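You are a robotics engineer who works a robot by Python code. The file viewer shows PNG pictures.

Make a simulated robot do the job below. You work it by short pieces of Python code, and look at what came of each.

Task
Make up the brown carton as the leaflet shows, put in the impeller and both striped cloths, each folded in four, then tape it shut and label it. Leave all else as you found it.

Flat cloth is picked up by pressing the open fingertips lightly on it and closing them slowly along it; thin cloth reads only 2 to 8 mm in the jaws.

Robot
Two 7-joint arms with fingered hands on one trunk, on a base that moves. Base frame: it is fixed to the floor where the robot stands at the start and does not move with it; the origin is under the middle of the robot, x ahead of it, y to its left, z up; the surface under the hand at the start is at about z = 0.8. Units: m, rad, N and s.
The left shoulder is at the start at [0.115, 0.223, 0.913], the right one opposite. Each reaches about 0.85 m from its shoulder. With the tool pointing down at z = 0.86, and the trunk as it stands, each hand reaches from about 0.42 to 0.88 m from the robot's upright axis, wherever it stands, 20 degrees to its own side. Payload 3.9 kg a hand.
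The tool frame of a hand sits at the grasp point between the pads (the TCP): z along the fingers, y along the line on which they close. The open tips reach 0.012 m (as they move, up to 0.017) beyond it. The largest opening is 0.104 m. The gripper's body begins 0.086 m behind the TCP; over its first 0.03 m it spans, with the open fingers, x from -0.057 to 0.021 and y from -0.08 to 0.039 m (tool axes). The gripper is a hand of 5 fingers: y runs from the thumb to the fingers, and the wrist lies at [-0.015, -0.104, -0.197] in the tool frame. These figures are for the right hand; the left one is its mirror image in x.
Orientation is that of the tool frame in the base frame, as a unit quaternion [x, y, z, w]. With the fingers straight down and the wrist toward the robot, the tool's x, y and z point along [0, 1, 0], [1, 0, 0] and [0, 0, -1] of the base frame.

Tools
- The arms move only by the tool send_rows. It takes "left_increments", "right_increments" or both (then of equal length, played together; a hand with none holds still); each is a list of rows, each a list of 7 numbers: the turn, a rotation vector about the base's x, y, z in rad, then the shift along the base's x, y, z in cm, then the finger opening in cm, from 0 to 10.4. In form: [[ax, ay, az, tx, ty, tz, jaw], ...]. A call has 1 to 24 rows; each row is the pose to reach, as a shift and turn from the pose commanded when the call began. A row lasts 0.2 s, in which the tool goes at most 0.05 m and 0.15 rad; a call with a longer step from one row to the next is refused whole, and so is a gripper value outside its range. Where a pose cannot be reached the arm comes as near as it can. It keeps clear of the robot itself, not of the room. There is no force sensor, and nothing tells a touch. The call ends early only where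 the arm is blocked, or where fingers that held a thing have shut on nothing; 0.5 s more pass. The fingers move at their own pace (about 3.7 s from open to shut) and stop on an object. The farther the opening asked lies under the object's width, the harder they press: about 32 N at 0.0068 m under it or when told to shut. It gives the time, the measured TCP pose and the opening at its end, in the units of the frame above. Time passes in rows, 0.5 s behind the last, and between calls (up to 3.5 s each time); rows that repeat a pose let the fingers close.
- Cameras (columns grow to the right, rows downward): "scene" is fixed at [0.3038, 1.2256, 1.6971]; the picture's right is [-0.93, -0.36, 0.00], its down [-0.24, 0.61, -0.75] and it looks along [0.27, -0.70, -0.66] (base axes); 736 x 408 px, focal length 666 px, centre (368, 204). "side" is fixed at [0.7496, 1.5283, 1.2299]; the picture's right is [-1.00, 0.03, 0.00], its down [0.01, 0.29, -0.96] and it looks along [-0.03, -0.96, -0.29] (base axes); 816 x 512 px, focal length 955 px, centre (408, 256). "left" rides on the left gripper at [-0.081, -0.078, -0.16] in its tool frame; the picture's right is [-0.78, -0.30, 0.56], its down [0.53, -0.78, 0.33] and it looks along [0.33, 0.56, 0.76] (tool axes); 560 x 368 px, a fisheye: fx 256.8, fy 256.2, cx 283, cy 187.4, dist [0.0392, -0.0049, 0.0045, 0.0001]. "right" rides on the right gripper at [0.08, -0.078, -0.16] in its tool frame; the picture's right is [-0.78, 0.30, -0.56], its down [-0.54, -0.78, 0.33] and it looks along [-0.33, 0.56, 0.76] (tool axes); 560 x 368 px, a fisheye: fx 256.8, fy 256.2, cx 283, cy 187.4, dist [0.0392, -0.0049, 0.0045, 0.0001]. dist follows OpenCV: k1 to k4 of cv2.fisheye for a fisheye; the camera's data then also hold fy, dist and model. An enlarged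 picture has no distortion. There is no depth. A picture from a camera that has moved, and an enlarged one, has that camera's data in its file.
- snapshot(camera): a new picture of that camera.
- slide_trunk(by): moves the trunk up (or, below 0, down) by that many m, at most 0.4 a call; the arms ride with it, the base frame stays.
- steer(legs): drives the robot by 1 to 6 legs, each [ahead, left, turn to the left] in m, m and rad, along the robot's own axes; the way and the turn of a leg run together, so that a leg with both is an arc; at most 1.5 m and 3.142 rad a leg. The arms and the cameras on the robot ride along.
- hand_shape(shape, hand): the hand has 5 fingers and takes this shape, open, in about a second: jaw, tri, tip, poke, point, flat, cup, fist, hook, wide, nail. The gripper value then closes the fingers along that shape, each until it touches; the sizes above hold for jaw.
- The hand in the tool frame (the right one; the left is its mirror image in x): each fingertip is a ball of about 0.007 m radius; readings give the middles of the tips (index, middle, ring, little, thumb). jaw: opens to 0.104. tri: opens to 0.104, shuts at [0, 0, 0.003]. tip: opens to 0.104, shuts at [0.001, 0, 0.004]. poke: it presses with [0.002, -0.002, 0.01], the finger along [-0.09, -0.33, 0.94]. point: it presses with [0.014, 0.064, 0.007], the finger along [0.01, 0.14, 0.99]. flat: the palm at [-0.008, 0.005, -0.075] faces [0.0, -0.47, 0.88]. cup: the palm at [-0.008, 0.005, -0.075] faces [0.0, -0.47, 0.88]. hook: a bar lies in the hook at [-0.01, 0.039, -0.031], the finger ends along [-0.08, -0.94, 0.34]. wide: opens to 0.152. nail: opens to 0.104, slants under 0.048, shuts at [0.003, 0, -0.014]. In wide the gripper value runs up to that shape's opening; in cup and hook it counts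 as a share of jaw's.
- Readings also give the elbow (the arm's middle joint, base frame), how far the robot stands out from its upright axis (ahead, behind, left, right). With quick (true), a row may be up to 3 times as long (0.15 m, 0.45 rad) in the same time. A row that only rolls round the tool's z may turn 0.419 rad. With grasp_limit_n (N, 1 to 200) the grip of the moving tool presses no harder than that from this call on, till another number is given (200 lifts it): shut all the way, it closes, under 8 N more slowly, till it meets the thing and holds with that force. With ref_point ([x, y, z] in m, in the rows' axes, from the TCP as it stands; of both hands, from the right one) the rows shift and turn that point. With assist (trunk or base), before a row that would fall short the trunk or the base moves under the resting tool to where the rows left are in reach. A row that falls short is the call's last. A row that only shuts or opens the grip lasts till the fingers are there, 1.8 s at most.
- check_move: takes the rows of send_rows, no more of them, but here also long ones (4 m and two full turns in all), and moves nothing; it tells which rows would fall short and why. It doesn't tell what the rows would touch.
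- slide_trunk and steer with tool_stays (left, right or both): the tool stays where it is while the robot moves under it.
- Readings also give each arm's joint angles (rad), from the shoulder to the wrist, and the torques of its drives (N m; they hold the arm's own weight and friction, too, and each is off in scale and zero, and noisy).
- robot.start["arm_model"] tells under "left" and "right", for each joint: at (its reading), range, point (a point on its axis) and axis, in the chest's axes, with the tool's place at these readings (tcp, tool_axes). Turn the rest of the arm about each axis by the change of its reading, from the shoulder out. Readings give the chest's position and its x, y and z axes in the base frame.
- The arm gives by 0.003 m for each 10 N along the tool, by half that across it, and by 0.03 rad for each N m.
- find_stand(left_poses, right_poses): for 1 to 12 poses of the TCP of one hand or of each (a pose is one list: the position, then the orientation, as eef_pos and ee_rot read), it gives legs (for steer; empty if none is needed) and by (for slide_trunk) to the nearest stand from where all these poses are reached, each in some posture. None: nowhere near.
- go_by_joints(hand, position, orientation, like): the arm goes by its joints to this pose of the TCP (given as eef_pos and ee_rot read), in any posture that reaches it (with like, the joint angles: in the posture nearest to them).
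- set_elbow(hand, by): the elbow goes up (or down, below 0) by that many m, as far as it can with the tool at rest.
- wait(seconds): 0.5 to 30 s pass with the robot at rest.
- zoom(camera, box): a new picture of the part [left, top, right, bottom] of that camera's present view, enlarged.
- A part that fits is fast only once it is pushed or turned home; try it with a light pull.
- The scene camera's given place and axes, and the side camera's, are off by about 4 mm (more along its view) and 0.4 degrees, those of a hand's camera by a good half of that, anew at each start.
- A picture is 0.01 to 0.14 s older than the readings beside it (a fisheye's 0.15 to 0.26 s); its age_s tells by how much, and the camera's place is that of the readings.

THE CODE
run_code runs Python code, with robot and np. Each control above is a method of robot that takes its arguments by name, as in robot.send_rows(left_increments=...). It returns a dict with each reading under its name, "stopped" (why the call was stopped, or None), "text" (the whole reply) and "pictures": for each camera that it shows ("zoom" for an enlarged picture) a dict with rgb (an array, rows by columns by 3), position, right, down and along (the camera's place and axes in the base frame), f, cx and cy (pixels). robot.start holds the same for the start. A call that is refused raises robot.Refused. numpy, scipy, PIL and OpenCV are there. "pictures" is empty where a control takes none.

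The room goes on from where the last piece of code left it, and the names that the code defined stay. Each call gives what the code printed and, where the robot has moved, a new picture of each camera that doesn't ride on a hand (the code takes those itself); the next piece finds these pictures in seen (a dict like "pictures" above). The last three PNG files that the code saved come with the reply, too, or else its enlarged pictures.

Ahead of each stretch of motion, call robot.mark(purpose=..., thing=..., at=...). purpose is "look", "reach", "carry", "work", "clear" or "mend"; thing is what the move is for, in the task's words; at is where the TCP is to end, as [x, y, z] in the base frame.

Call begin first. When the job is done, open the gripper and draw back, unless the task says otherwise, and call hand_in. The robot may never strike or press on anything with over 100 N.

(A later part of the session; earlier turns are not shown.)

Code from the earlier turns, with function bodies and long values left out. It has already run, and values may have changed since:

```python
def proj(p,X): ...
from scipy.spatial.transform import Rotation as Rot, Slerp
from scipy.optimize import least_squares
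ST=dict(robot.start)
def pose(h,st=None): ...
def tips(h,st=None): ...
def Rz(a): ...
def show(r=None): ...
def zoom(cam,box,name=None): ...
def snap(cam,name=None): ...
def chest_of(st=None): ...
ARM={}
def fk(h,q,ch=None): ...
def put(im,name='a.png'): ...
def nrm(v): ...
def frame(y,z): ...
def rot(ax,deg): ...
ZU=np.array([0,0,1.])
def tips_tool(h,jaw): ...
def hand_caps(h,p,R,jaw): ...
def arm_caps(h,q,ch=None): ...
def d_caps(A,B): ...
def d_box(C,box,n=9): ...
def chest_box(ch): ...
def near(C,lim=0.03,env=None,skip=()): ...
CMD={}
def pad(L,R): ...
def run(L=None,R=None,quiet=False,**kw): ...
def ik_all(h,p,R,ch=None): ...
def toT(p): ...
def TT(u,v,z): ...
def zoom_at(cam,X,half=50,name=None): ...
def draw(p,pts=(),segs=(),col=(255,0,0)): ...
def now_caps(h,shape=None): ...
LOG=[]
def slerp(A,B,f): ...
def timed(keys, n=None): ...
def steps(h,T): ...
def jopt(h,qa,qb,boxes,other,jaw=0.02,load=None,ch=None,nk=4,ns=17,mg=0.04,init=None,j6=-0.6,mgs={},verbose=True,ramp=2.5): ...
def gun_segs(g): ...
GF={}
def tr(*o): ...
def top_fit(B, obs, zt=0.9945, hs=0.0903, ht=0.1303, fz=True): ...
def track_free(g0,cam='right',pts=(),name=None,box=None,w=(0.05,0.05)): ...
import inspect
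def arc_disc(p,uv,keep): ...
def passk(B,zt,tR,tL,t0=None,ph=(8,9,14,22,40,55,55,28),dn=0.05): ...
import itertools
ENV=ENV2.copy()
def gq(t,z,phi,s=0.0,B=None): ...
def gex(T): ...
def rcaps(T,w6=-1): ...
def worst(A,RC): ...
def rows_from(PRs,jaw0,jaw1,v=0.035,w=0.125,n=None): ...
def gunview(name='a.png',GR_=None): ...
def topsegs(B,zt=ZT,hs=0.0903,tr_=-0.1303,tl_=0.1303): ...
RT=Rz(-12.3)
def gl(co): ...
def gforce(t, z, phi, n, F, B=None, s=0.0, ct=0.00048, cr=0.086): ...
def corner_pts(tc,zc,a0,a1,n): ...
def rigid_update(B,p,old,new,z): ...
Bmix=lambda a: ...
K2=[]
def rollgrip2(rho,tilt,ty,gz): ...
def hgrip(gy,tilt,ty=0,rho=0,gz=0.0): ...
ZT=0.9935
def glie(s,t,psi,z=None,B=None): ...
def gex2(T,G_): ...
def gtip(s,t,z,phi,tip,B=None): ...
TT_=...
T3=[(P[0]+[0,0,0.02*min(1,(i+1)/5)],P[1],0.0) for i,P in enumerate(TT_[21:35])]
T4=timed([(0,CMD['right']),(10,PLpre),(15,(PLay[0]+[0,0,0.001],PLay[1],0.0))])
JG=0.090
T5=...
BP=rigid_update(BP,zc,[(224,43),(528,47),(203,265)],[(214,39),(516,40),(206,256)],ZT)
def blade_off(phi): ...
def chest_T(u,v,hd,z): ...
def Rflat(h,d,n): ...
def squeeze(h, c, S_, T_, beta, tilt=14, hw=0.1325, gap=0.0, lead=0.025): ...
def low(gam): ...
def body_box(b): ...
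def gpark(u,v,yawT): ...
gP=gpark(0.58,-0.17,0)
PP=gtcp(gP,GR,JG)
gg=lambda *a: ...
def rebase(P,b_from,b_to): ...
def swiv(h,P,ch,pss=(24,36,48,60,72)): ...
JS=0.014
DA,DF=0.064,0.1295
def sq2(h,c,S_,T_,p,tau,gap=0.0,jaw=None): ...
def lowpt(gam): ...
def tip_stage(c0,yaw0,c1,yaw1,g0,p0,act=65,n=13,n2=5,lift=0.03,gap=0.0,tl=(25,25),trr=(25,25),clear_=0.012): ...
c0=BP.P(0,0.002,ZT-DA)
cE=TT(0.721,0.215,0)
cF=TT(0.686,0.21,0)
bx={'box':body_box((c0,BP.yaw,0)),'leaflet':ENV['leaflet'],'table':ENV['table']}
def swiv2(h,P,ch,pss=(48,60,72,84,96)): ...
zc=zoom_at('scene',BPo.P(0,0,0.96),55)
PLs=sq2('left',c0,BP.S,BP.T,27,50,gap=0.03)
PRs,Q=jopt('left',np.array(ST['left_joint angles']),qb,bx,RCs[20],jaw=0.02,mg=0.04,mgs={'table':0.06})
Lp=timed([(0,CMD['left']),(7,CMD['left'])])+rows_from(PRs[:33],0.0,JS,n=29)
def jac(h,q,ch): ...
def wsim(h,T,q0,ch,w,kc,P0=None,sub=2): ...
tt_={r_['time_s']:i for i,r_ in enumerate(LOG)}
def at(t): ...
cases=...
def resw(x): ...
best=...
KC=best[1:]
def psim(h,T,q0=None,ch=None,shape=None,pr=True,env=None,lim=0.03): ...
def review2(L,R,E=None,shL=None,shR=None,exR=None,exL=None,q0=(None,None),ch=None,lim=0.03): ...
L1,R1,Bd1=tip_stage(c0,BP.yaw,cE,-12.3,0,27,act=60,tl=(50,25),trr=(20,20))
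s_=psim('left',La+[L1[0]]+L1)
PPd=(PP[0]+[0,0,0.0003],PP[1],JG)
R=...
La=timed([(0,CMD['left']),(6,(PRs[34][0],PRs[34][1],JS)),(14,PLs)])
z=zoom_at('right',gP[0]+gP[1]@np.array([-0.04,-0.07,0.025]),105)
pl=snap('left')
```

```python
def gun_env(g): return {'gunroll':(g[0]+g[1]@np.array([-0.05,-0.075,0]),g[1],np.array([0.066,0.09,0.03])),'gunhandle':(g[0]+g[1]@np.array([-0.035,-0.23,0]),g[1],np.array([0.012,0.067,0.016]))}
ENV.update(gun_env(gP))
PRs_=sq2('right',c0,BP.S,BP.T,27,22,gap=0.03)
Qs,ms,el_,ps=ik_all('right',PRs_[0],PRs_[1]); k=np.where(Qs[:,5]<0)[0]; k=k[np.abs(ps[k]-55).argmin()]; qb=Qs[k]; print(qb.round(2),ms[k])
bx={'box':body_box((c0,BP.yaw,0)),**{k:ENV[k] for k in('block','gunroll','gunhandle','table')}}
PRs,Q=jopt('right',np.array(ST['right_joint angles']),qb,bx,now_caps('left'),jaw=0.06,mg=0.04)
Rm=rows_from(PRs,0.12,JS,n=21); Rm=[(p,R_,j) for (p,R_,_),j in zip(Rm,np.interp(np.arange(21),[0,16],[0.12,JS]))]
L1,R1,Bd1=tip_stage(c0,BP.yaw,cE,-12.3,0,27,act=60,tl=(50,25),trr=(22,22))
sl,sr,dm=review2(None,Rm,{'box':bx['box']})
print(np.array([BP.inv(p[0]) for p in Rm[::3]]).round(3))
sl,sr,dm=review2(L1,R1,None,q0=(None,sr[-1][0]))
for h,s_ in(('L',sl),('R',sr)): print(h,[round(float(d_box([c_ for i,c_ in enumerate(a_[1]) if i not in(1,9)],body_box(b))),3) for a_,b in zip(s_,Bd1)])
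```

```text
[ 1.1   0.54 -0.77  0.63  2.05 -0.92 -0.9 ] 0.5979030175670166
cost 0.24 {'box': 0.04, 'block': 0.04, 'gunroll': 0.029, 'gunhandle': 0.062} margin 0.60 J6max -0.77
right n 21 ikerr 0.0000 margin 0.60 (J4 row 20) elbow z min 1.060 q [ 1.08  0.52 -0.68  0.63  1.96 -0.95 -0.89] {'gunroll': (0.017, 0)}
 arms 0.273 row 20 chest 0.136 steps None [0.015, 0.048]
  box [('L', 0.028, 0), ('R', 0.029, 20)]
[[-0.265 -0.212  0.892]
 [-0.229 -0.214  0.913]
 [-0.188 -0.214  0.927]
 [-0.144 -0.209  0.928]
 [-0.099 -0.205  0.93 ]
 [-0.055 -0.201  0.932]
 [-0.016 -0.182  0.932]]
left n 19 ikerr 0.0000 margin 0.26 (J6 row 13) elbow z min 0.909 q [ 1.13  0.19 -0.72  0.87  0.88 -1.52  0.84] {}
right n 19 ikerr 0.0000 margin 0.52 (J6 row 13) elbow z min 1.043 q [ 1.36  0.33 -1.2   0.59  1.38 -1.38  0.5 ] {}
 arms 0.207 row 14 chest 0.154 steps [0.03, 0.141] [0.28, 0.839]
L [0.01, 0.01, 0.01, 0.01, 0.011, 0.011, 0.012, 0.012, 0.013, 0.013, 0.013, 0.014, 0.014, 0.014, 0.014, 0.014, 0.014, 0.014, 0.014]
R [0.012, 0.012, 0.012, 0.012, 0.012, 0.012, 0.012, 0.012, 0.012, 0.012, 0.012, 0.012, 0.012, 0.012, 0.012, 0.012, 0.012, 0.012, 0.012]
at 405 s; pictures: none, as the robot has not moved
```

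```python
robot.mark(purpose='reach',thing='carton',at=R1[0][0].tolist())
r=run(R=Rm)
zr=zoom_at('right',BP.P(-0.03,-0.13,0.94),150); zl=zoom_at('left',BP.P(-0.03,0.13,0.94),130)
put(np.hstack([draw(zl,segs=topsegs(BP,ZT,hs=0.092)),draw(zr,segs=topsegs(BP,ZT,hs=0.092))]),'a.png')
print(BP.inv(tips('left')).round(4),BP.inv(tips('right')).round(4))
```

```text
left p [0.6508 0.173  0.9305] err mm [-0.1 -1.1  1.2] deg [ 0.3  0.2 -0.1] w 0.016 q [0.426, 0.377, -1.059, 2.032, -0.766, -1.309, 2.035]
right p [ 0.7692 -0.1527  0.9315] err mm [0.  0.2 0.2] deg [ 0.2 -0.1  0.2] w 0.0152 q [1.079, 0.538, -0.714, 0.656, 1.997, -0.941, -0.885]
[[ 0.0117  0.1708  0.9384]
 [ 0.0168  0.1807  0.9261]
 [ 0.0208  0.1953  0.917 ]
 [ 0.0218  0.213   0.9143]
 [-0.0126  0.1712  0.9224]] [[ 0.0124 -0.1666  0.9366]
 [ 0.0139 -0.1826  0.9297]
 [ 0.0132 -0.1997  0.9274]
 [ 0.0151 -0.2193  0.9323]
 [-0.013  -0.1685  0.9237]]
at 410 s; pictures: scene, side, a.png
```

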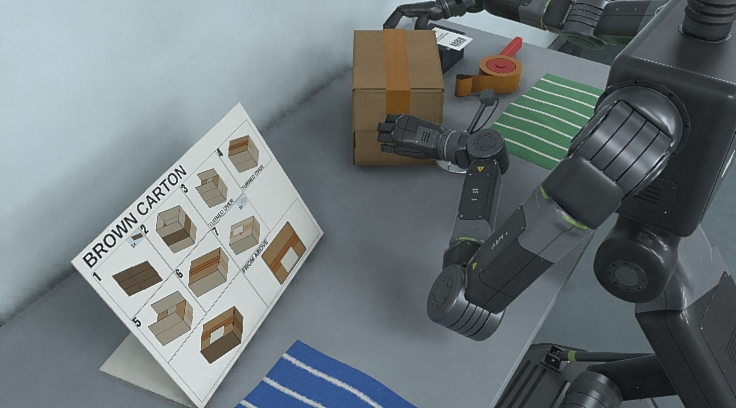

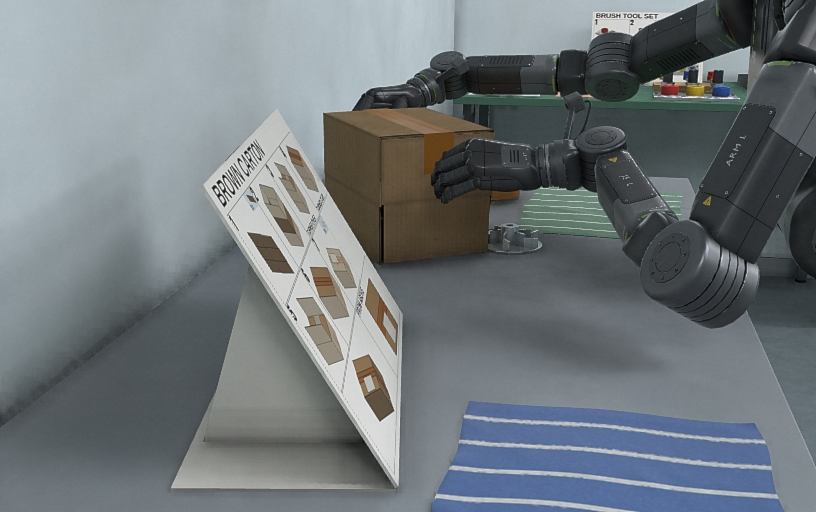

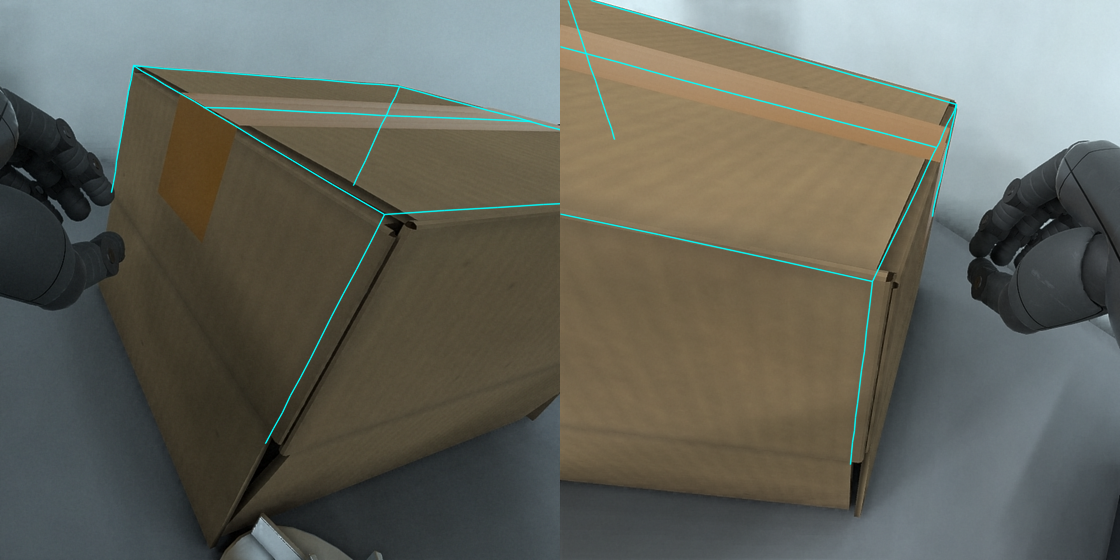

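```python
hs=0.0915; ht=0.1315
obs=[(zl,403,222,-hs,ht,-0.001),(zl,134,66,hs,ht,0),(zl,397,85,hs,-ht,0),(zl,281,447,-hs,ht,-0.099),(zr,334,276,-hs,-ht,-0.001),(zr,395,102,hs,-ht,0),(zr,305,462,-hs,-ht,-0.099)]
B2,z2=top_fit(BP,obs); print(BP.inv(B2.P(0,0,0)),B2.yaw-BP.yaw)
put(np.hstack([draw(zl,segs=topsegs(B2,z2,hs,-ht,ht)),draw(zr,segs=topsegs(B2,z2,hs,-ht,ht))]),'a.png')
```

```text
res [0.7 1.3 0.7 0.3 0.5 1.5 4.7] [ 0.7106  0.0075 21.5312  0.9941]
[-0.0011 -0.001   0.    ] 1.4576883427994431
at 410 s; pictures: a.png
```

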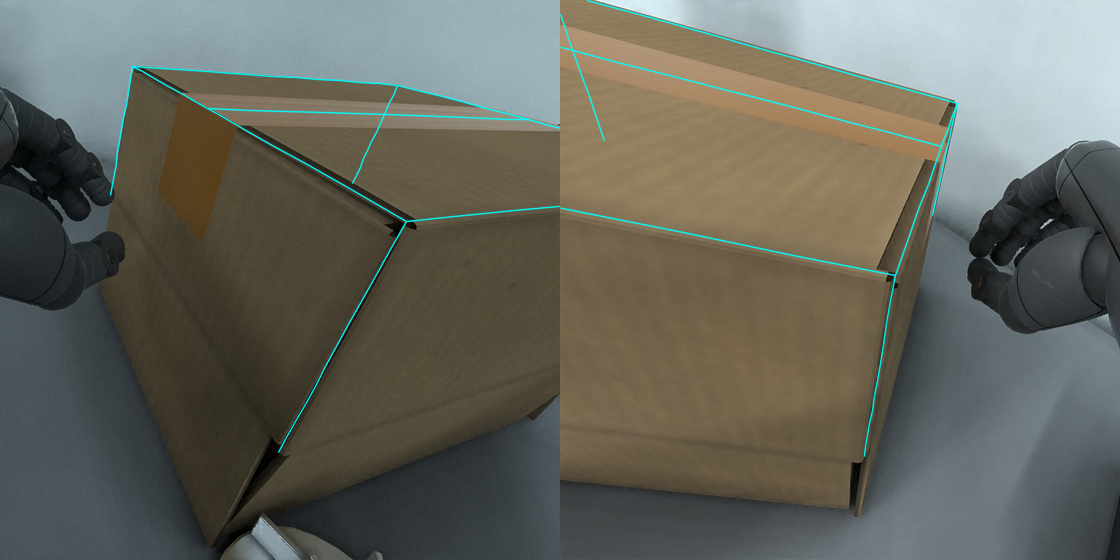

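```python
BP=B2; HW,HS=0.1315,0.0915; c0=BP.P(0.002,0,ZT-DA)
L1,R1,Bd1=tip_stage(c0,BP.yaw,cE,-12.3,0,27,act=60,tl=(50,25),trr=(22,22),gap=-0.0045,n=14)
L=timed([(0,CMD['left']),(3,sq2('left',c0,BP.S,BP.T,27,50,0.004)),(6,L1[0])]); R=timed([(0,CMD['right']),(3,sq2('right',c0,BP.S,BP.T,27,22,0.004)),(6,R1[0])])
r=run(L=L,R=R)
print(BP.inv(tips('left')).round(4)[[0,1,4]],BP.inv(tips('right')).round(4)[[0,1,4]])
for h in('left','right'): print(np.array(LOG[-1][h+'_joint torques'])-LOG[-2][h+'_joint torques'], (pose(h)[0]-CMD[h][0])@BP.T)
zr=zoom_at('right',tips('right')[0],70); zl=zoom_at('left',tips('left')[0],70); put(np.hstack([zl['rgb'],zr['rgb']]),'a.png')
```

```text
left p [0.6621 0.1411 0.9318] err mm [0.5 4.  2.5] deg [0.1 0.  0.7] w 0.0152 q [0.475, 0.262, -1.072, 1.915, -0.794, -1.339, 2.035]
right p [ 0.7631 -0.1268  0.9317] err mm [ 0.9 -6.2  0.5] deg [ 0.   0.  -0.6] w 0.0136 q [1.03, 0.592, -0.78, 0.838, 2.005, -0.85, -0.785]
[[0.0137 0.1379 0.9398]
 [0.0168 0.1486 0.9275]
 [0.0025 0.1423 0.9334]] [[ 0.0151 -0.1408  0.9369]
 [ 0.0143 -0.1555  0.9299]
 [-0.0118 -0.141   0.9236]]
[ 1.14 -5.31 -2.47 -0.27  1.    1.89  0.02] 0.003586509453457425
[-2.72 -5.66 -0.87  3.78  1.08 -2.18  0.21] -0.0060833451077544525
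at 411 s; pictures: scene, side, a.png
```

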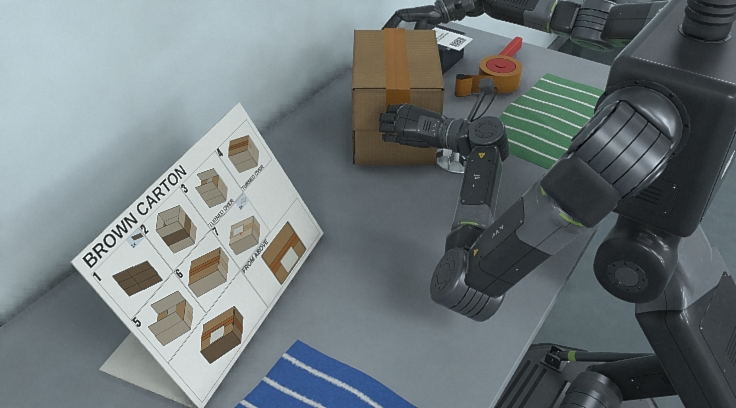

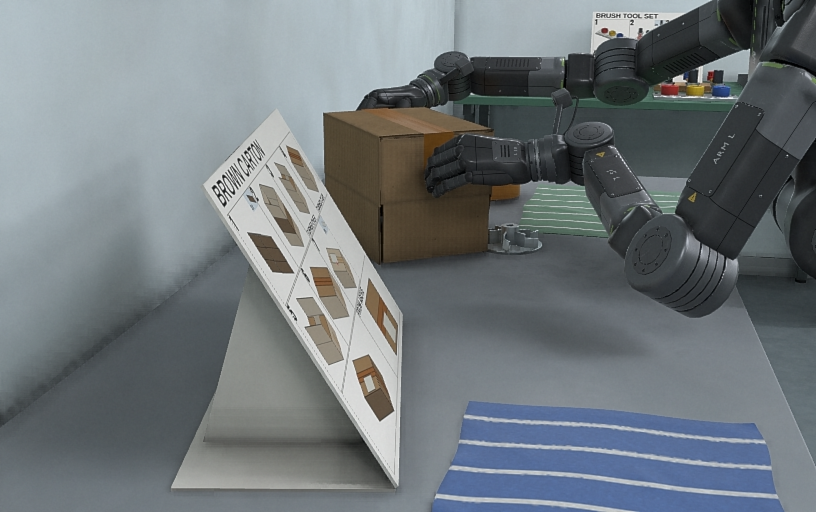

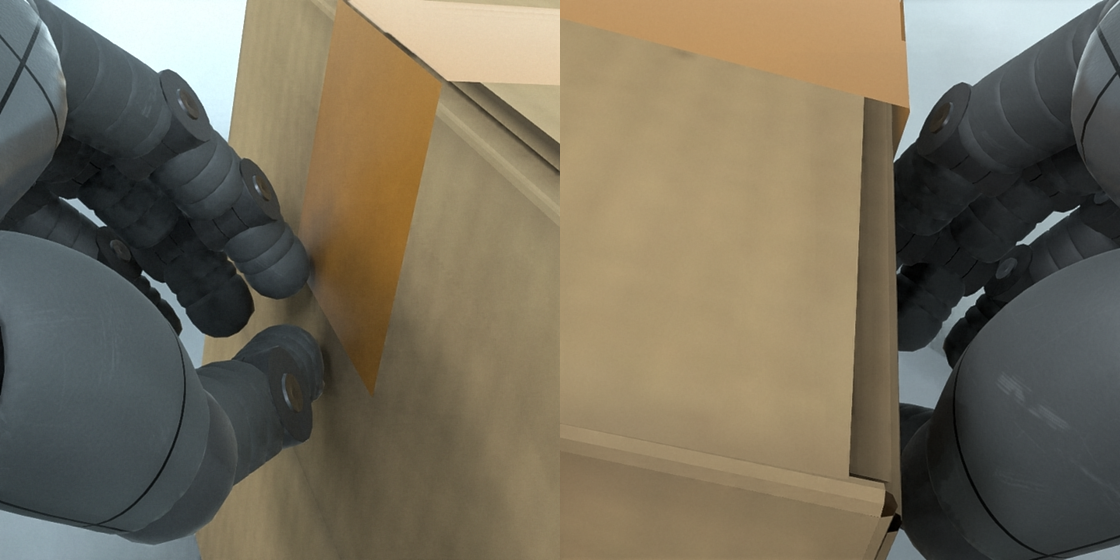

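```python
L1,R1,Bd1=tip_stage(c0,BP.yaw,cE,-12.3,0,27,act=60,tl=(50,25),trr=(22,22),gap=-0.003,n=15)
sl,sr,dm=review2(L1[1:],R1[1:])
robot.mark(purpose='work',thing='carton',at=R1[-1][0].tolist())
r=run(L=L1[1:14],R=R1[1:14])
def bsegs(b):
    c,Rb,hh=body_box(b); V={s_:c+Rb@(hh*np.array(s_)) for s_ in itertools.product((-1,1),repeat=3)}
    return [(V[a],V[b_]) for a in V for b_ in V if sum(x!=y for x,y in zip(a,b_))==1 and a<b_]
zs=zoom('side',[290,60,570,280]); put(draw(zs,segs=bsegs(Bd1[13])),'a.png'); print(Bd1[13],[(pose(h)[0]-CMD[h][0])@Rz(Bd1[13][1])[:,1] for h in('left','right')])
```

```text
left n 20 ikerr 0.0000 margin 0.24 (J6 row 14) elbow z min 0.908 q [ 1.12  0.18 -0.7   0.88  0.85 -1.53  0.84] {}
right n 20 ikerr 0.0000 margin 0.57 (J6 row 14) elbow z min 1.056 q [ 1.38  0.35 -1.29  0.62  1.45 -1.35  0.52] {}
 arms 0.199 row 15 chest 0.155 steps [0.026, 0.123] [0.026, 0.111]
left p [0.7149 0.2055 0.9621] err mm [1.8 4.  1. ] deg [ 0.2 -0.1  0.3] w 0.016 q [0.953, 0.314, -0.592, 1.543, 0.791, -1.759, 1.182]
right p [ 0.6702 -0.0793  0.961 ] err mm [-0.4 -4.7 -0.4] deg [-0.6  0.  -0.5] w 0.0112 q [1.421, 0.677, -1.309, 1.246, 1.459, -1.363, 0.771]
(array([0.6912, 0.0635, 0.9596]), np.float64(-8.790206294608549), np.float64(53.775339125133364)) [np.float64(0.004227672758161884), np.float64(-0.004744650177028446)]
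at 414 s; pictures: scene, side, a.png
```

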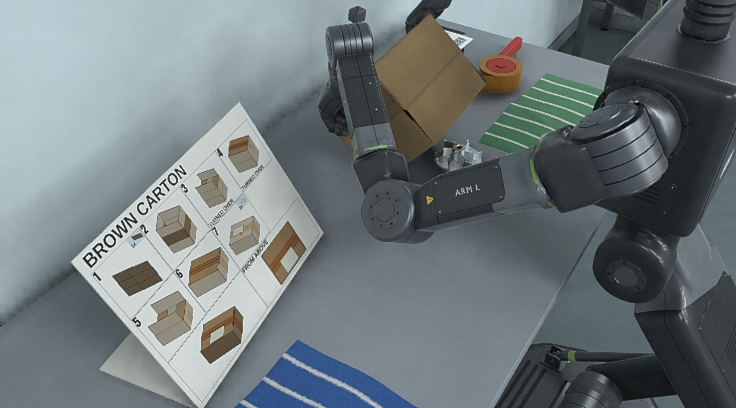

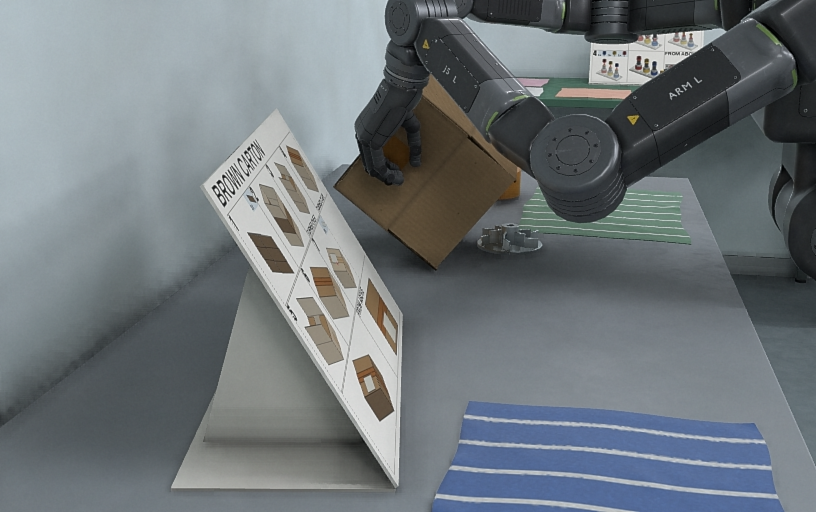

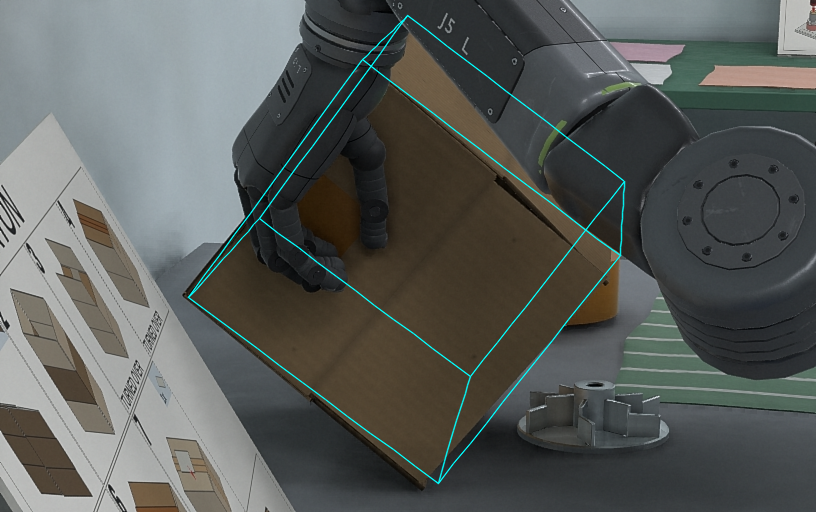

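```python
La,Ra,Bd1=tip_stage(c0,BP.yaw,cE,-12.3,0,27,act=60,tl=(50,25),trr=(22,22),gap=-0.002,n=15,n2=6)
r=run(L=La[14:20],R=Ra[14:20])
zs=zoom('side',[290,60,570,280]); put(draw(zs,segs=bsegs(Bd1[19])),'a.png'); print(Bd1[19],[(pose(h)[0]-CMD[h][0]).round(4) for h in('left','right')])
```

```text
left p [0.7762 0.1987 0.9021] err mm [ 1.7  3.5 -0. ] deg [ 0.5  0.3 -0. ] w 0.0152 q [1.098, 0.188, -0.646, 0.965, 0.812, -1.599, 0.862]
right p [ 0.7136 -0.0829  0.9019] err mm [-1.1 -3.3 -0.4] deg [-0.5  0.1 -0.2] w 0.014 q [1.386, 0.422, -1.316, 0.757, 1.468, -1.36, 0.595]
(array([0.7437, 0.0579, 0.9005]), -12.3, np.float64(85.89415957315472)) [array([ 0.0017,  0.0035, -0.    ]), array([-0.0011, -0.0033, -0.0004])]
at 416 s; pictures: scene, side, a.png
```

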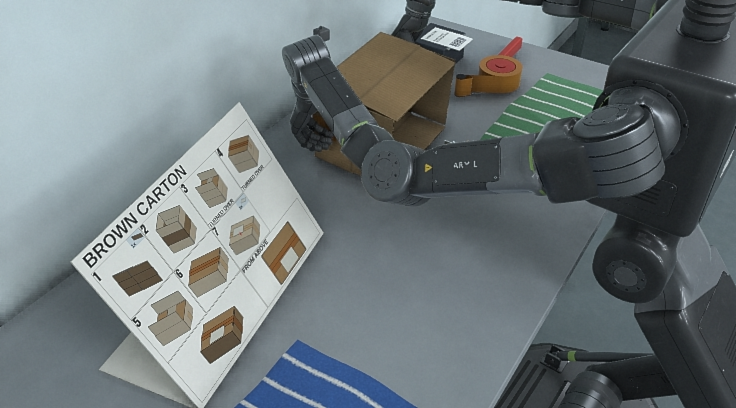

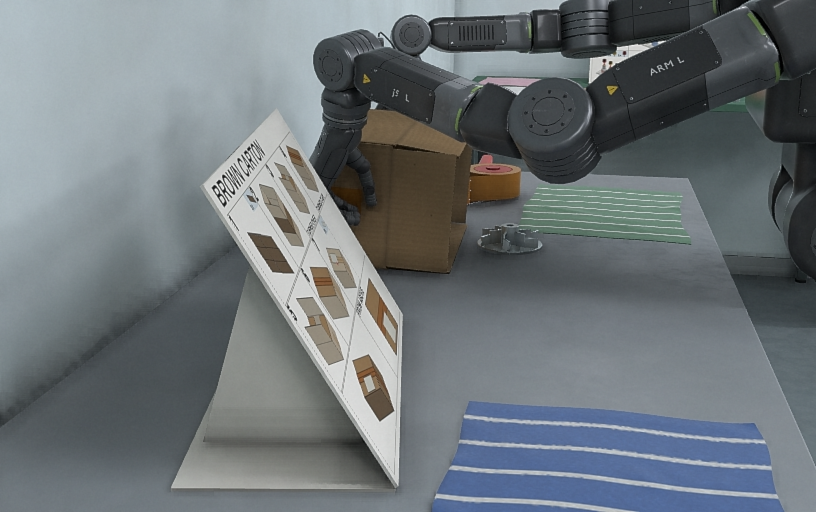

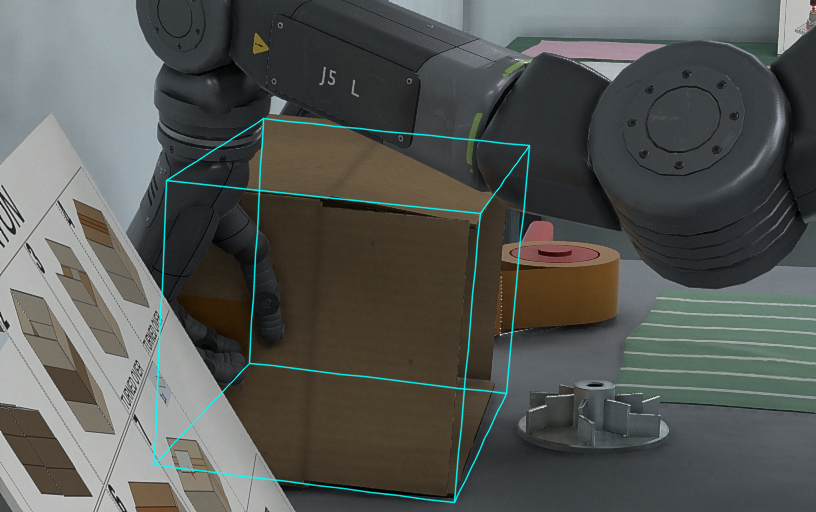

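```python
S1,T1=Rz(-12.3)[:,0],Rz(-12.3)[:,1]; cE3=Bd1[-1][0]; print(toT(cE3))
Lb=La[20:]+timed([(0,La[-1]),(3,sq2('left',cE3,S1,T1,-30,27,0.02)),(12,sq2('left',cE3,S1,T1,25,28,0.025))])
Rb=Ra[20:]+timed([(0,Ra[-1]),(3,sq2('right',cE3,S1,T1,-30,24,0.02)),(12,sq2('right',cE3,S1,T1,25,28,0.025))])
bb=body_box(Bd1[-1]); sl,sr,dm=review2(Lb,Rb,{'box':bb})
for h,s_ in(('L',sl),('R',sr)): print(h,[round(float(d_box([c_ for i,c_ in enumerate(a_[1]) if i>=10],bb)),3) for a_ in s_])
robot.mark(purpose='reach',thing='carton',at=Rb[-1][0].tolist())
r=run(L=Lb,R=Rb)
zr=zoom_at('right',cE3-T1*0.13-S1*0.03,170); zl=zoom_at('left',cE3+T1*0.13-S1*0.03,170)
put(np.hstack([draw(zl,segs=bsegs(Bd1[-1])),draw(zr,segs=bsegs(Bd1[-1]))]),'a.png')
zc=zoom('scene',[290,10,490,190]); put(draw(zc,segs=bsegs(Bd1[-1])),'b.png')
```

```text
[0.721  0.215  0.8917]
left n 14 ikerr 0.0000 margin 0.45 (J6 row 0) elbow z min 0.929 q [ 0.49  0.44 -0.58  1.7   0.11 -0.73  1.08] {}
right n 14 ikerr 0.0000 margin 0.60 (J4 row 1) elbow z min 1.032 q [ 0.78  0.86 -0.98  1.54  0.49 -0.33  1.18] {}
 arms 0.201 row 0 chest 0.281 steps [0.01, 0.152] [0.01, 0.153]
  box [('L', -0.003, 0), ('R', -0.003, 1)]
L [0.027, 0.027, 0.032, 0.044, 0.051, 0.053, 0.054, 0.055, 0.056, 0.056, 0.057, 0.047, 0.041, 0.039]
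R [0.022, 0.022, 0.028, 0.04, 0.047, 0.049, 0.05, 0.052, 0.053, 0.055, 0.056, 0.047, 0.041, 0.039]
Traceback (most recent call last):
  File "code291", line 8, in <module>
    r=run(L=Lb,R=Rb)
Refused: row 10 steps farther than a row can; nothing moved
at 416 s; pictures: scene, side
```

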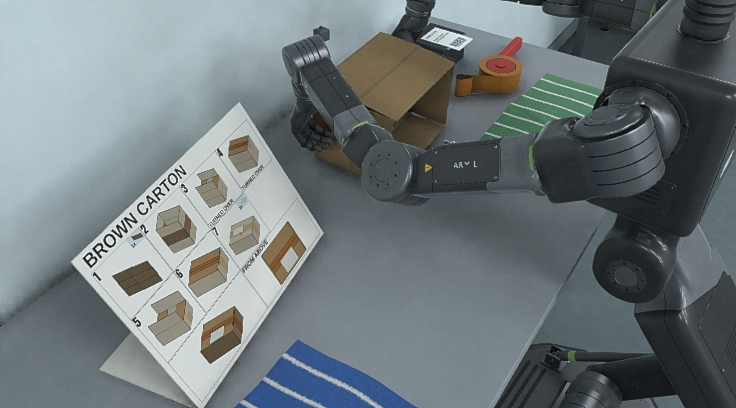

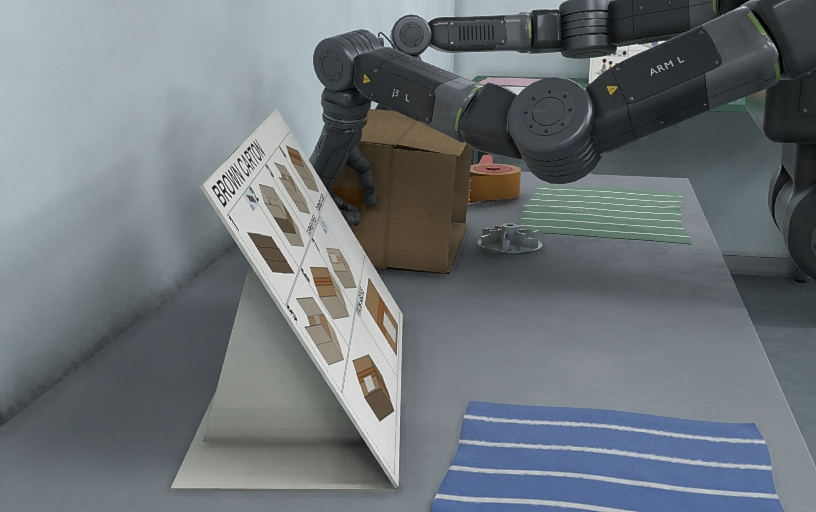

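```python
Lb=La[20:]+timed([(0,La[-1]),(3,sq2('left',cE3,S1,T1,-29,27,0.02)),(14,sq2('left',cE3,S1,T1,25,28,0.025))])
Rb=Ra[20:]+timed([(0,Ra[-1]),(3,sq2('right',cE3,S1,T1,-29,24,0.02)),(14,sq2('right',cE3,S1,T1,25,28,0.025))])
print(steps('left',Lb),steps('right',Rb))
r=run(L=Lb,R=Rb)
zr=zoom_at('right',cE3-T1*0.13-S1*0.03,170); zl=zoom_at('left',cE3+T1*0.13-S1*0.03,170)
put(np.hstack([draw(zl,segs=bsegs(Bd1[-1])),draw(zr,segs=bsegs(Bd1[-1]))]),'a.png')
zc=zoom('scene',[290,10,490,190]); put(draw(zc,segs=bsegs(Bd1[-1])),'b.png')
```

```text
(np.float64(0.01), np.float64(0.119)) (np.float64(0.01), np.float64(0.121))
left p [0.785  0.2202 0.8937] err mm [-0.2 -0.3  0.6] deg [ 0.1  0.2 -0.1] w 0.014 q [0.49, 0.435, -0.579, 1.703, 0.115, -0.74, 1.072]
right p [ 0.7138 -0.1059  0.8928] err mm [ 0.1  1.4 -0.3] deg [ 0.2 -0.1  0.2] w 0.0144 q [0.805, 0.871, -1.028, 1.541, 0.452, -0.316, 1.239]
at 420 s; pictures: scene, side, a.png, b.png
```

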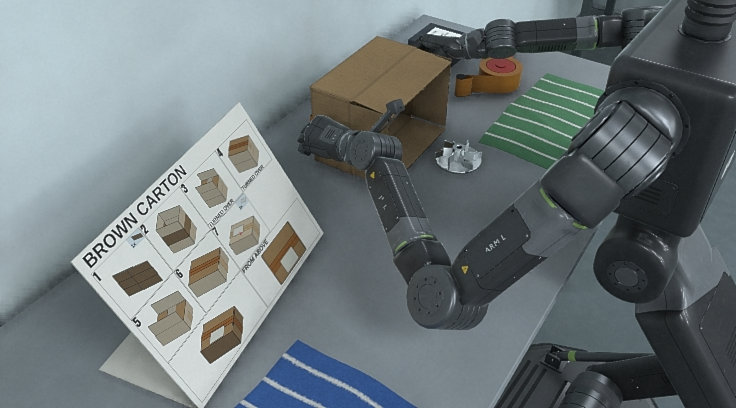

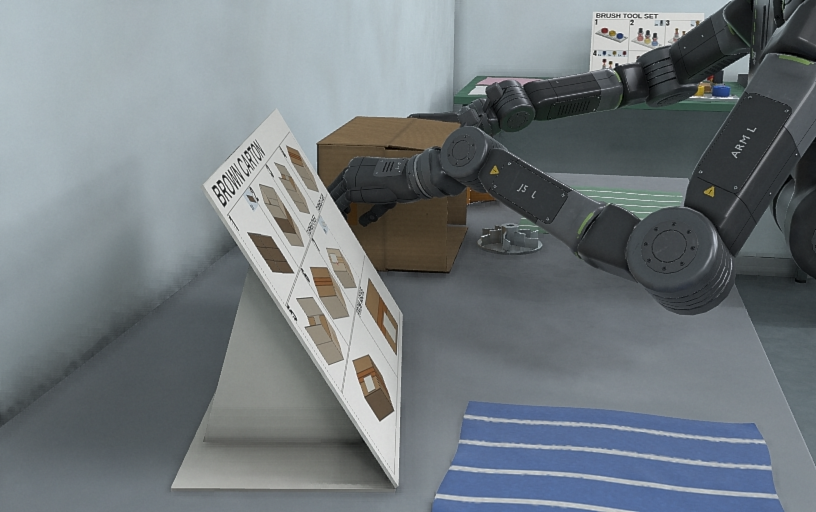

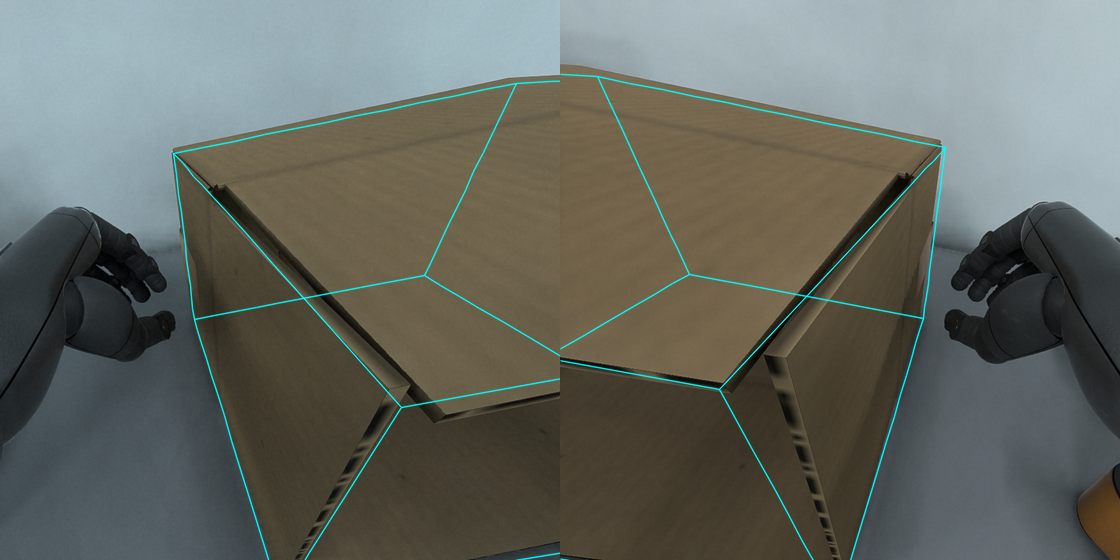

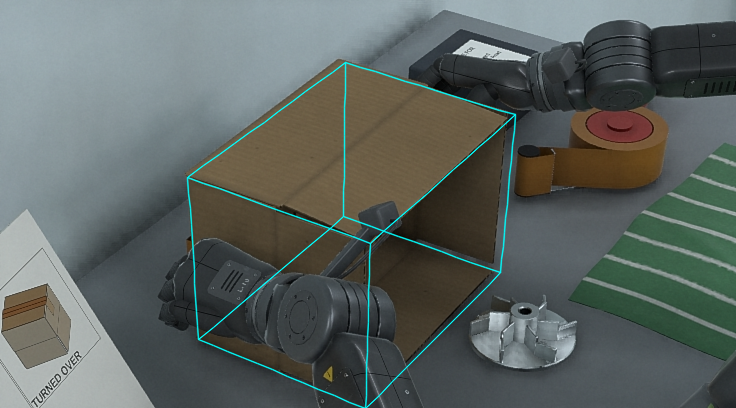

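```python
cE2=cE3+S1*0.005
L2,R2,Bd2=tip_stage(cE2,-12.3,cF,-12.3,90,25,act=62,lift=0.015,gap=-0.003,n=13,n2=6,tl=(28,25),trr=(28,25))
L2b,R2b,_=tip_stage(cE2,-12.3,cF,-12.3,90,25,act=62,lift=0.015,gap=-0.002,n=13,n2=6,tl=(28,25),trr=(28,25))
L=timed([(0,CMD['left']),(3,sq2('left',cE2,S1,T1,25,28,0.003)),(5,L2[0])])+L2[:13]; R=timed([(0,CMD['right']),(3,sq2('right',cE2,S1,T1,25,28,0.003)),(5,R2[0])])+R2[:13]
sl,sr,dm=review2(L+L2b[13:],R+R2b[13:])
IMPC=[(ENV['imp'][0]+[0,0,-0.005]+0.04*np.array([np.cos(a),np.sin(a),0]),ENV['imp'][0]+[0,0,0.006],0.012) for a in np.arange(0,6.28,0.5)]
print([round(float(d_box(IMPC,body_box(b))),3) for b in Bd2])
robot.mark(purpose='work',thing='carton',at=R2[-1][0].tolist())
r=run(L=L,R=R)
zs=zoom('side',[290,60,570,280]); put(draw(zs,segs=bsegs(Bd2[12])),'a.png'); print(Bd2[12],[(pose(h)[0]-CMD[h][0]).round(4) for h in('left','right')])
```

```text
left n 25 ikerr 0.0000 margin 0.24 (J6 row 18) elbow z min 0.924 q [ 1.01  0.18 -0.63  0.99  0.8  -1.6   0.88] {}
right n 25 ikerr 0.0000 margin 0.59 (J6 row 18) elbow z min 1.024 q [ 1.28  0.46 -1.24  0.8   1.45 -1.37  0.61] {}
 arms 0.210 row 17 chest 0.283 steps [0.014, 0.116] [0.014, 0.116]
[0.022, 0.022, 0.017, 0.018, 0.029, 0.042, 0.052, 0.057, 0.057, 0.052, 0.044, 0.032, 0.021, 0.011, 0.014, 0.016, 0.018, 0.019, 0.02, 0.02]
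left p [0.7126 0.2075 0.9099] err mm [2.5 4.2 1.4] deg [0.5 0.  0.5] w 0.016 q [0.923, 0.25, -0.578, 1.358, 0.777, -1.763, 1.028]
right p [ 0.651  -0.0736  0.9099] err mm [ 0.4 -4.   1.4] deg [-0.5 -0.1 -0.3] w 0.0136 q [1.292, 0.675, -1.257, 1.225, 1.456, -1.367, 0.827]
(array([0.6795, 0.067 , 0.9069]), np.float64(-12.3), np.float64(148.70976072247166)) [array([0.0025, 0.0042, 0.0014]), array([ 0.0004, -0.004 ,  0.0014])]
at 424 s; pictures: scene, side, a.png
```

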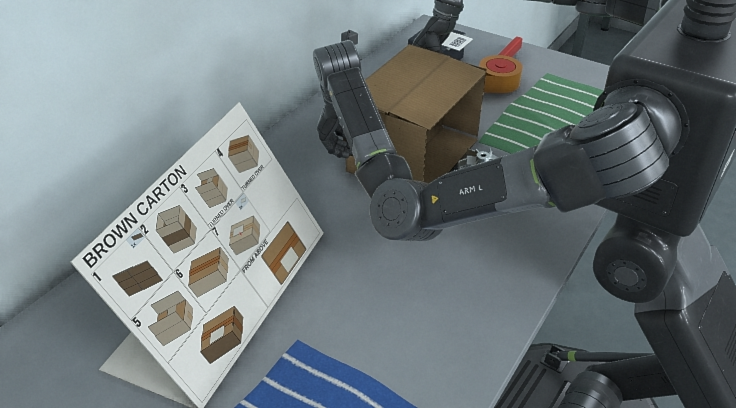

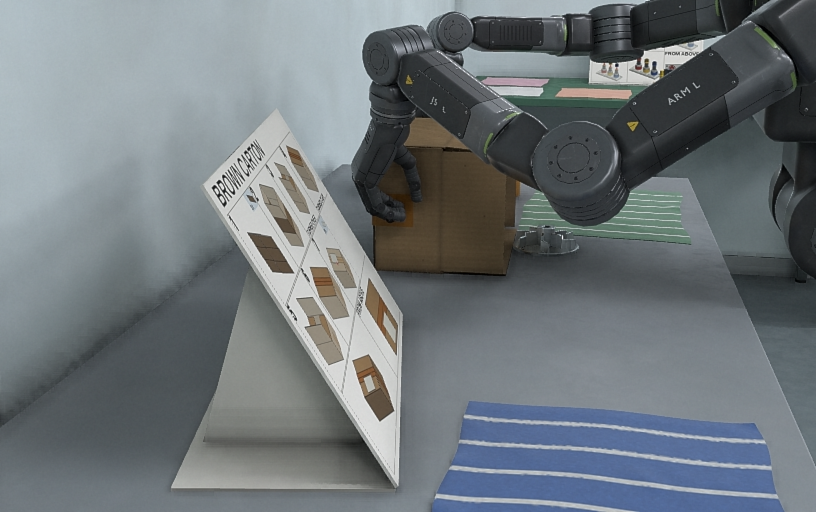

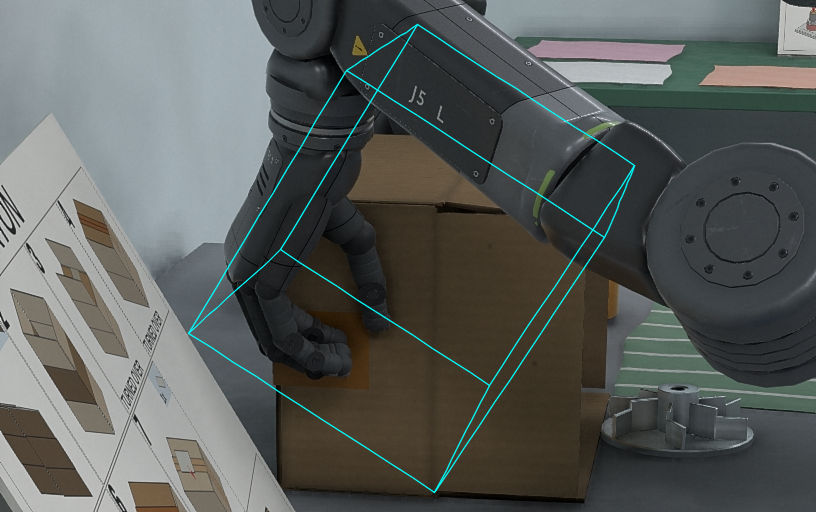

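```python
def body_fit(b0,obs,fit_gam=False):
    # obs: (pic,u,v,s,t,depth) in the carton's own frame (s as when upside down, depth from the closed end)
    def mk(x): 
        gam=x[3] if fit_gam else b0[2]; return (np.array([x[0],x[1],x[4] if fit_gam else b0[0][2]]),x[2],gam)
    def res(x):
        c,yw,gam=mk(x); Rb=Rz(yw)@rot([0,1,0],gam); return np.concatenate([(proj(p,c+Rb@np.array([s_,t_,DA-d_]))-[u,v])*np.linalg.norm(c-p['position'])/p['f']*1000 for p,u,v,s_,t_,d_ in obs])
    s=least_squares(res,[b0[0][0],b0[0][1],b0[1],b0[2],b0[0][2]],loss='soft_l1',x_scale=[.01,.01,1,1,.01]); b=mk(s.x); print('res',np.hypot(s.fun[::2],s.fun[1::2]).round(1),toT(b[0]).round(4),round(b[1]+12.3,1),round(b[2],1)); return b
zc=zoom('scene',[320,20,520,200]); put(zc['rgb'],'b.png')
pl=snap('left'); pr=snap('right'); put(np.vstack([pl['rgb'],pr['rgb']]),'c.png'); put(zs['rgb'],'a.png')
print([((tips(h)-TT(0,0.215,0))@RT).round(4)[[0,1,4]].tolist() for h in('left','right')],[np.array(LOG[-1][h+'_joint torques']) for h in('left','right')])
```

```text
[[[0.6631, 0.1346, 0.9008], [0.6579, 0.1505, 0.8969], [0.6391, 0.1372, 0.9166]], [[0.6639, -0.144, 0.9011], [0.6572, -0.1591, 0.8957], [0.6385, -0.1455, 0.9157]]] [array([16.59, -7.32,  3.21,  5.94,  1.83,  1.21,  0.17]), array([16.15, -3.87,  6.08,  4.42,  2.08,  1.03,  0.27])]
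at 424 s; pictures: b.png, c.png, a.png
```

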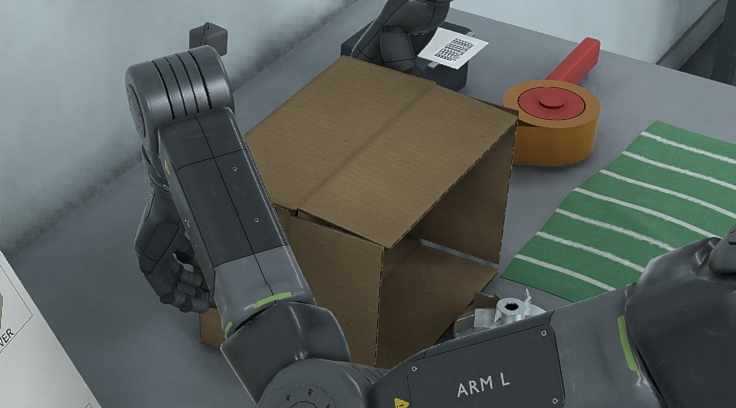

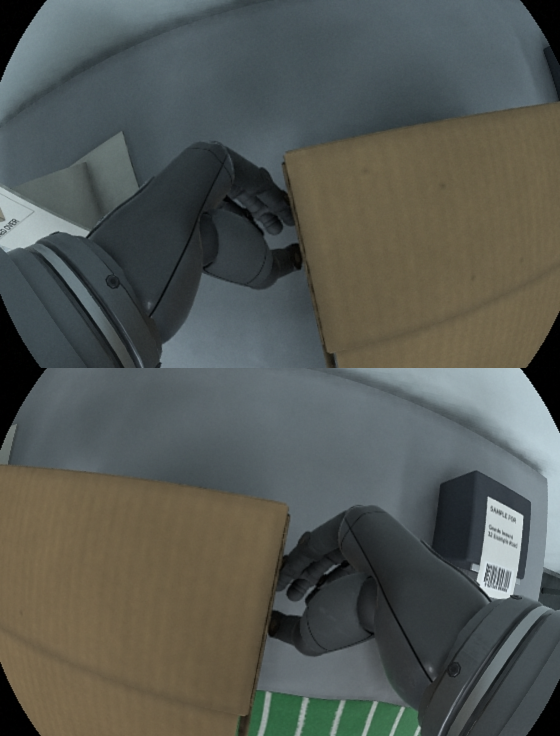

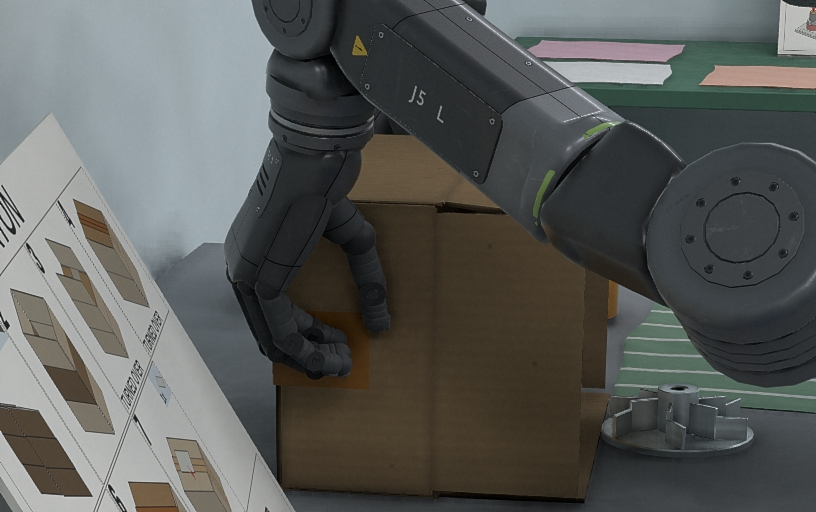

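```python
b_=body_fit((TT(0.66,0.21,0.8915),-12.3,90),[(zs,279,487,HS,HW,0),(pl,287,153,-HS,HW,0),(pr,289,139,-HS,-HW,0),(zc,345,56,-HS,-HW,0),(pl,328,352,-HS,HW,0.1),(zc,296,210,-HS,HW,0.1)])
Xi=tr((zs,678,388),(zc,513,305)); Xi=Xi[0] if isinstance(Xi,tuple) else Xi; print('imp',toT(Xi))
ENV['imp']=(np.r_[Xi[:2],0.816],ENV['imp'][1],ENV['imp'][2])
JS=0.028
def sq2(h,c,S_,T_,p,tau,gap=0.0,jaw=None,lev=1.08):
    jaw=jaw or JS; sg=1 if h=='left' else -1; n=-sg*T_; y=S_*np.cos(np.radians(p))+ZU*np.sin(np.radians(p)); d=S_*np.sin(np.radians(p))-ZU*np.cos(np.radians(p))
    R_=frame(y,d*np.cos(np.radians(tau))+n*np.sin(np.radians(tau))); tp=tips_tool(h,jaw)
    e=(tp[0]-tp[4])@R_.T@n/np.linalg.norm(tp[0]-tp[4]); ax=nrm(np.cross(n,y)); R_=Rot.from_rotvec(ax*(np.arcsin(e)+np.radians(1.5))).as_matrix()@R_
    return (c+sg*T_*(HW+0.007+gap)-R_@((tp[0]+tp[4])/2),R_,jaw)
yw2=b_[1]; S2,T2=Rz(yw2)[:,0],Rz(yw2)[:,1]
cE2=b_[0]-S2*0.008; DA,DF=0.072,0.1215
for h in('left','right'):
    P=sq2(h,cE2,S2,T2,25,30); print(h,((P[0]+tips_tool(h,JS)@P[1].T-cE2)@Rz(yw2)).round(4).tolist())
Lb=timed([(0,CMD['left']),(3,sq2('left',cE2+[0,0,0.012],S2,T2,-30,27,0.018)),(14,sq2('left',cE2,S2,T2,25,30,0.015)),(17,sq2('left',cE2,S2,T2,25,30,-0.004))])
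Rb=timed([(0,CMD['right']),(3,sq2('right',cE2+[0,0,0.012],S2,T2,-30,27,0.018)),(14,sq2('right',cE2,S2,T2,25,30,0.015)),(17,sq2('right',cE2,S2,T2,25,30,-0.004))])
bb=body_box((cE2,yw2,90)); sl,sr,dm=review2(Lb,Rb,{'box':bb})
for h,s_ in(('L',sl),('R',sr)): print(h,[round(float(d_box([c_ for i,c_ in enumerate(a_[1]) if i>=10],bb)),3) for a_ in s_])
```

```text
res [2.2 1.2 5.7 1.8 7.  2.3] [0.6414 0.2082 0.8915] 1.0 90
imp [0.4637 0.1644 0.8319]
left [[0.019, 0.1391, 0.01], [0.0208, 0.1535, 0.0012], [0.0213, 0.1695, -0.0037], [0.0172, 0.1893, -0.0006], [-0.019, 0.1379, -0.01]]
right [[0.019, -0.1391, 0.01], [0.0208, -0.1535, 0.0012], [0.0213, -0.1695, -0.0037], [0.0172, -0.1893, -0.0006], [-0.019, -0.1379, -0.01]]
left n 17 ikerr 0.0000 margin 0.26 (J6 row 0) elbow z min 0.904 q [ 0.29  0.42 -0.62  1.99 -0.12 -0.86  1.23] {}
right n 17 ikerr 0.0000 margin 0.65 (J4 row 16) elbow z min 1.024 q [ 0.5   0.98 -0.82  1.86  0.23 -0.39  1.4 ] {}
 arms 0.223 row 0 chest 0.190 steps [0.013, 0.122] [0.013, 0.123]
  box [('L', -0.006, 16), ('R', -0.006, 16)]
L [0.032, 0.043, 0.049, 0.05, 0.05, 0.05, 0.05, 0.051, 0.051, 0.051, 0.051, 0.045, 0.042, 0.041, 0.039, 0.035, 0.031]
R [0.031, 0.043, 0.049, 0.05, 0.05, 0.05, 0.05, 0.051, 0.051, 0.051, 0.051, 0.045, 0.042, 0.041, 0.039, 0.035, 0.031]
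at 424 s; pictures: none, as the robot has not moved
```

```python
robot.mark(purpose='mend',thing='carton',at=Rb[-1][0].tolist())
r=run(L=Lb,R=Rb)
print([((tips(h)-cE2)@Rz(yw2)).round(4)[[0,1,4]].tolist() for h in('left','right')],[(pose(h)[0]-CMD[h][0])@T2 for h in('left','right')])
zr=zoom_at('right',tips('right')[0],60); zl=zoom_at('left',tips('left')[0],60); put(np.hstack([zl['rgb'],zr['rgb']]),'a.png')
zs=zoom('side',[290,60,570,280]); put(draw(zs,segs=bsegs((cE2,yw2,90))),'b.png')
```

```text
left p [0.6899 0.2081 0.8944] err mm [0.3 3.6 1.8] deg [ 0.4 -0.3  0.2] w 0.0284 q [0.274, 0.412, -0.592, 2.0, -0.112, -0.871, 1.192]
right p [ 0.6343 -0.0708  0.894 ] err mm [-1.1 -3.2  1.4] deg [-0.4 -0.4 -0.1] w 0.0288 q [0.515, 0.993, -0.841, 1.866, 0.206, -0.389, 1.438]
[[[0.0202, 0.1391, 0.0115], [0.02, 0.1527, 0.0037], [-0.0186, 0.1402, -0.0102]], [[0.0198, -0.1385, 0.0116], [0.0204, -0.1522, 0.0033], [-0.0203, -0.1401, -0.0096]]] [np.float64(0.0035542405477770886), np.float64(-0.0033549917726737877)]
at 428 s; pictures: scene, side, a.png, b.png
```

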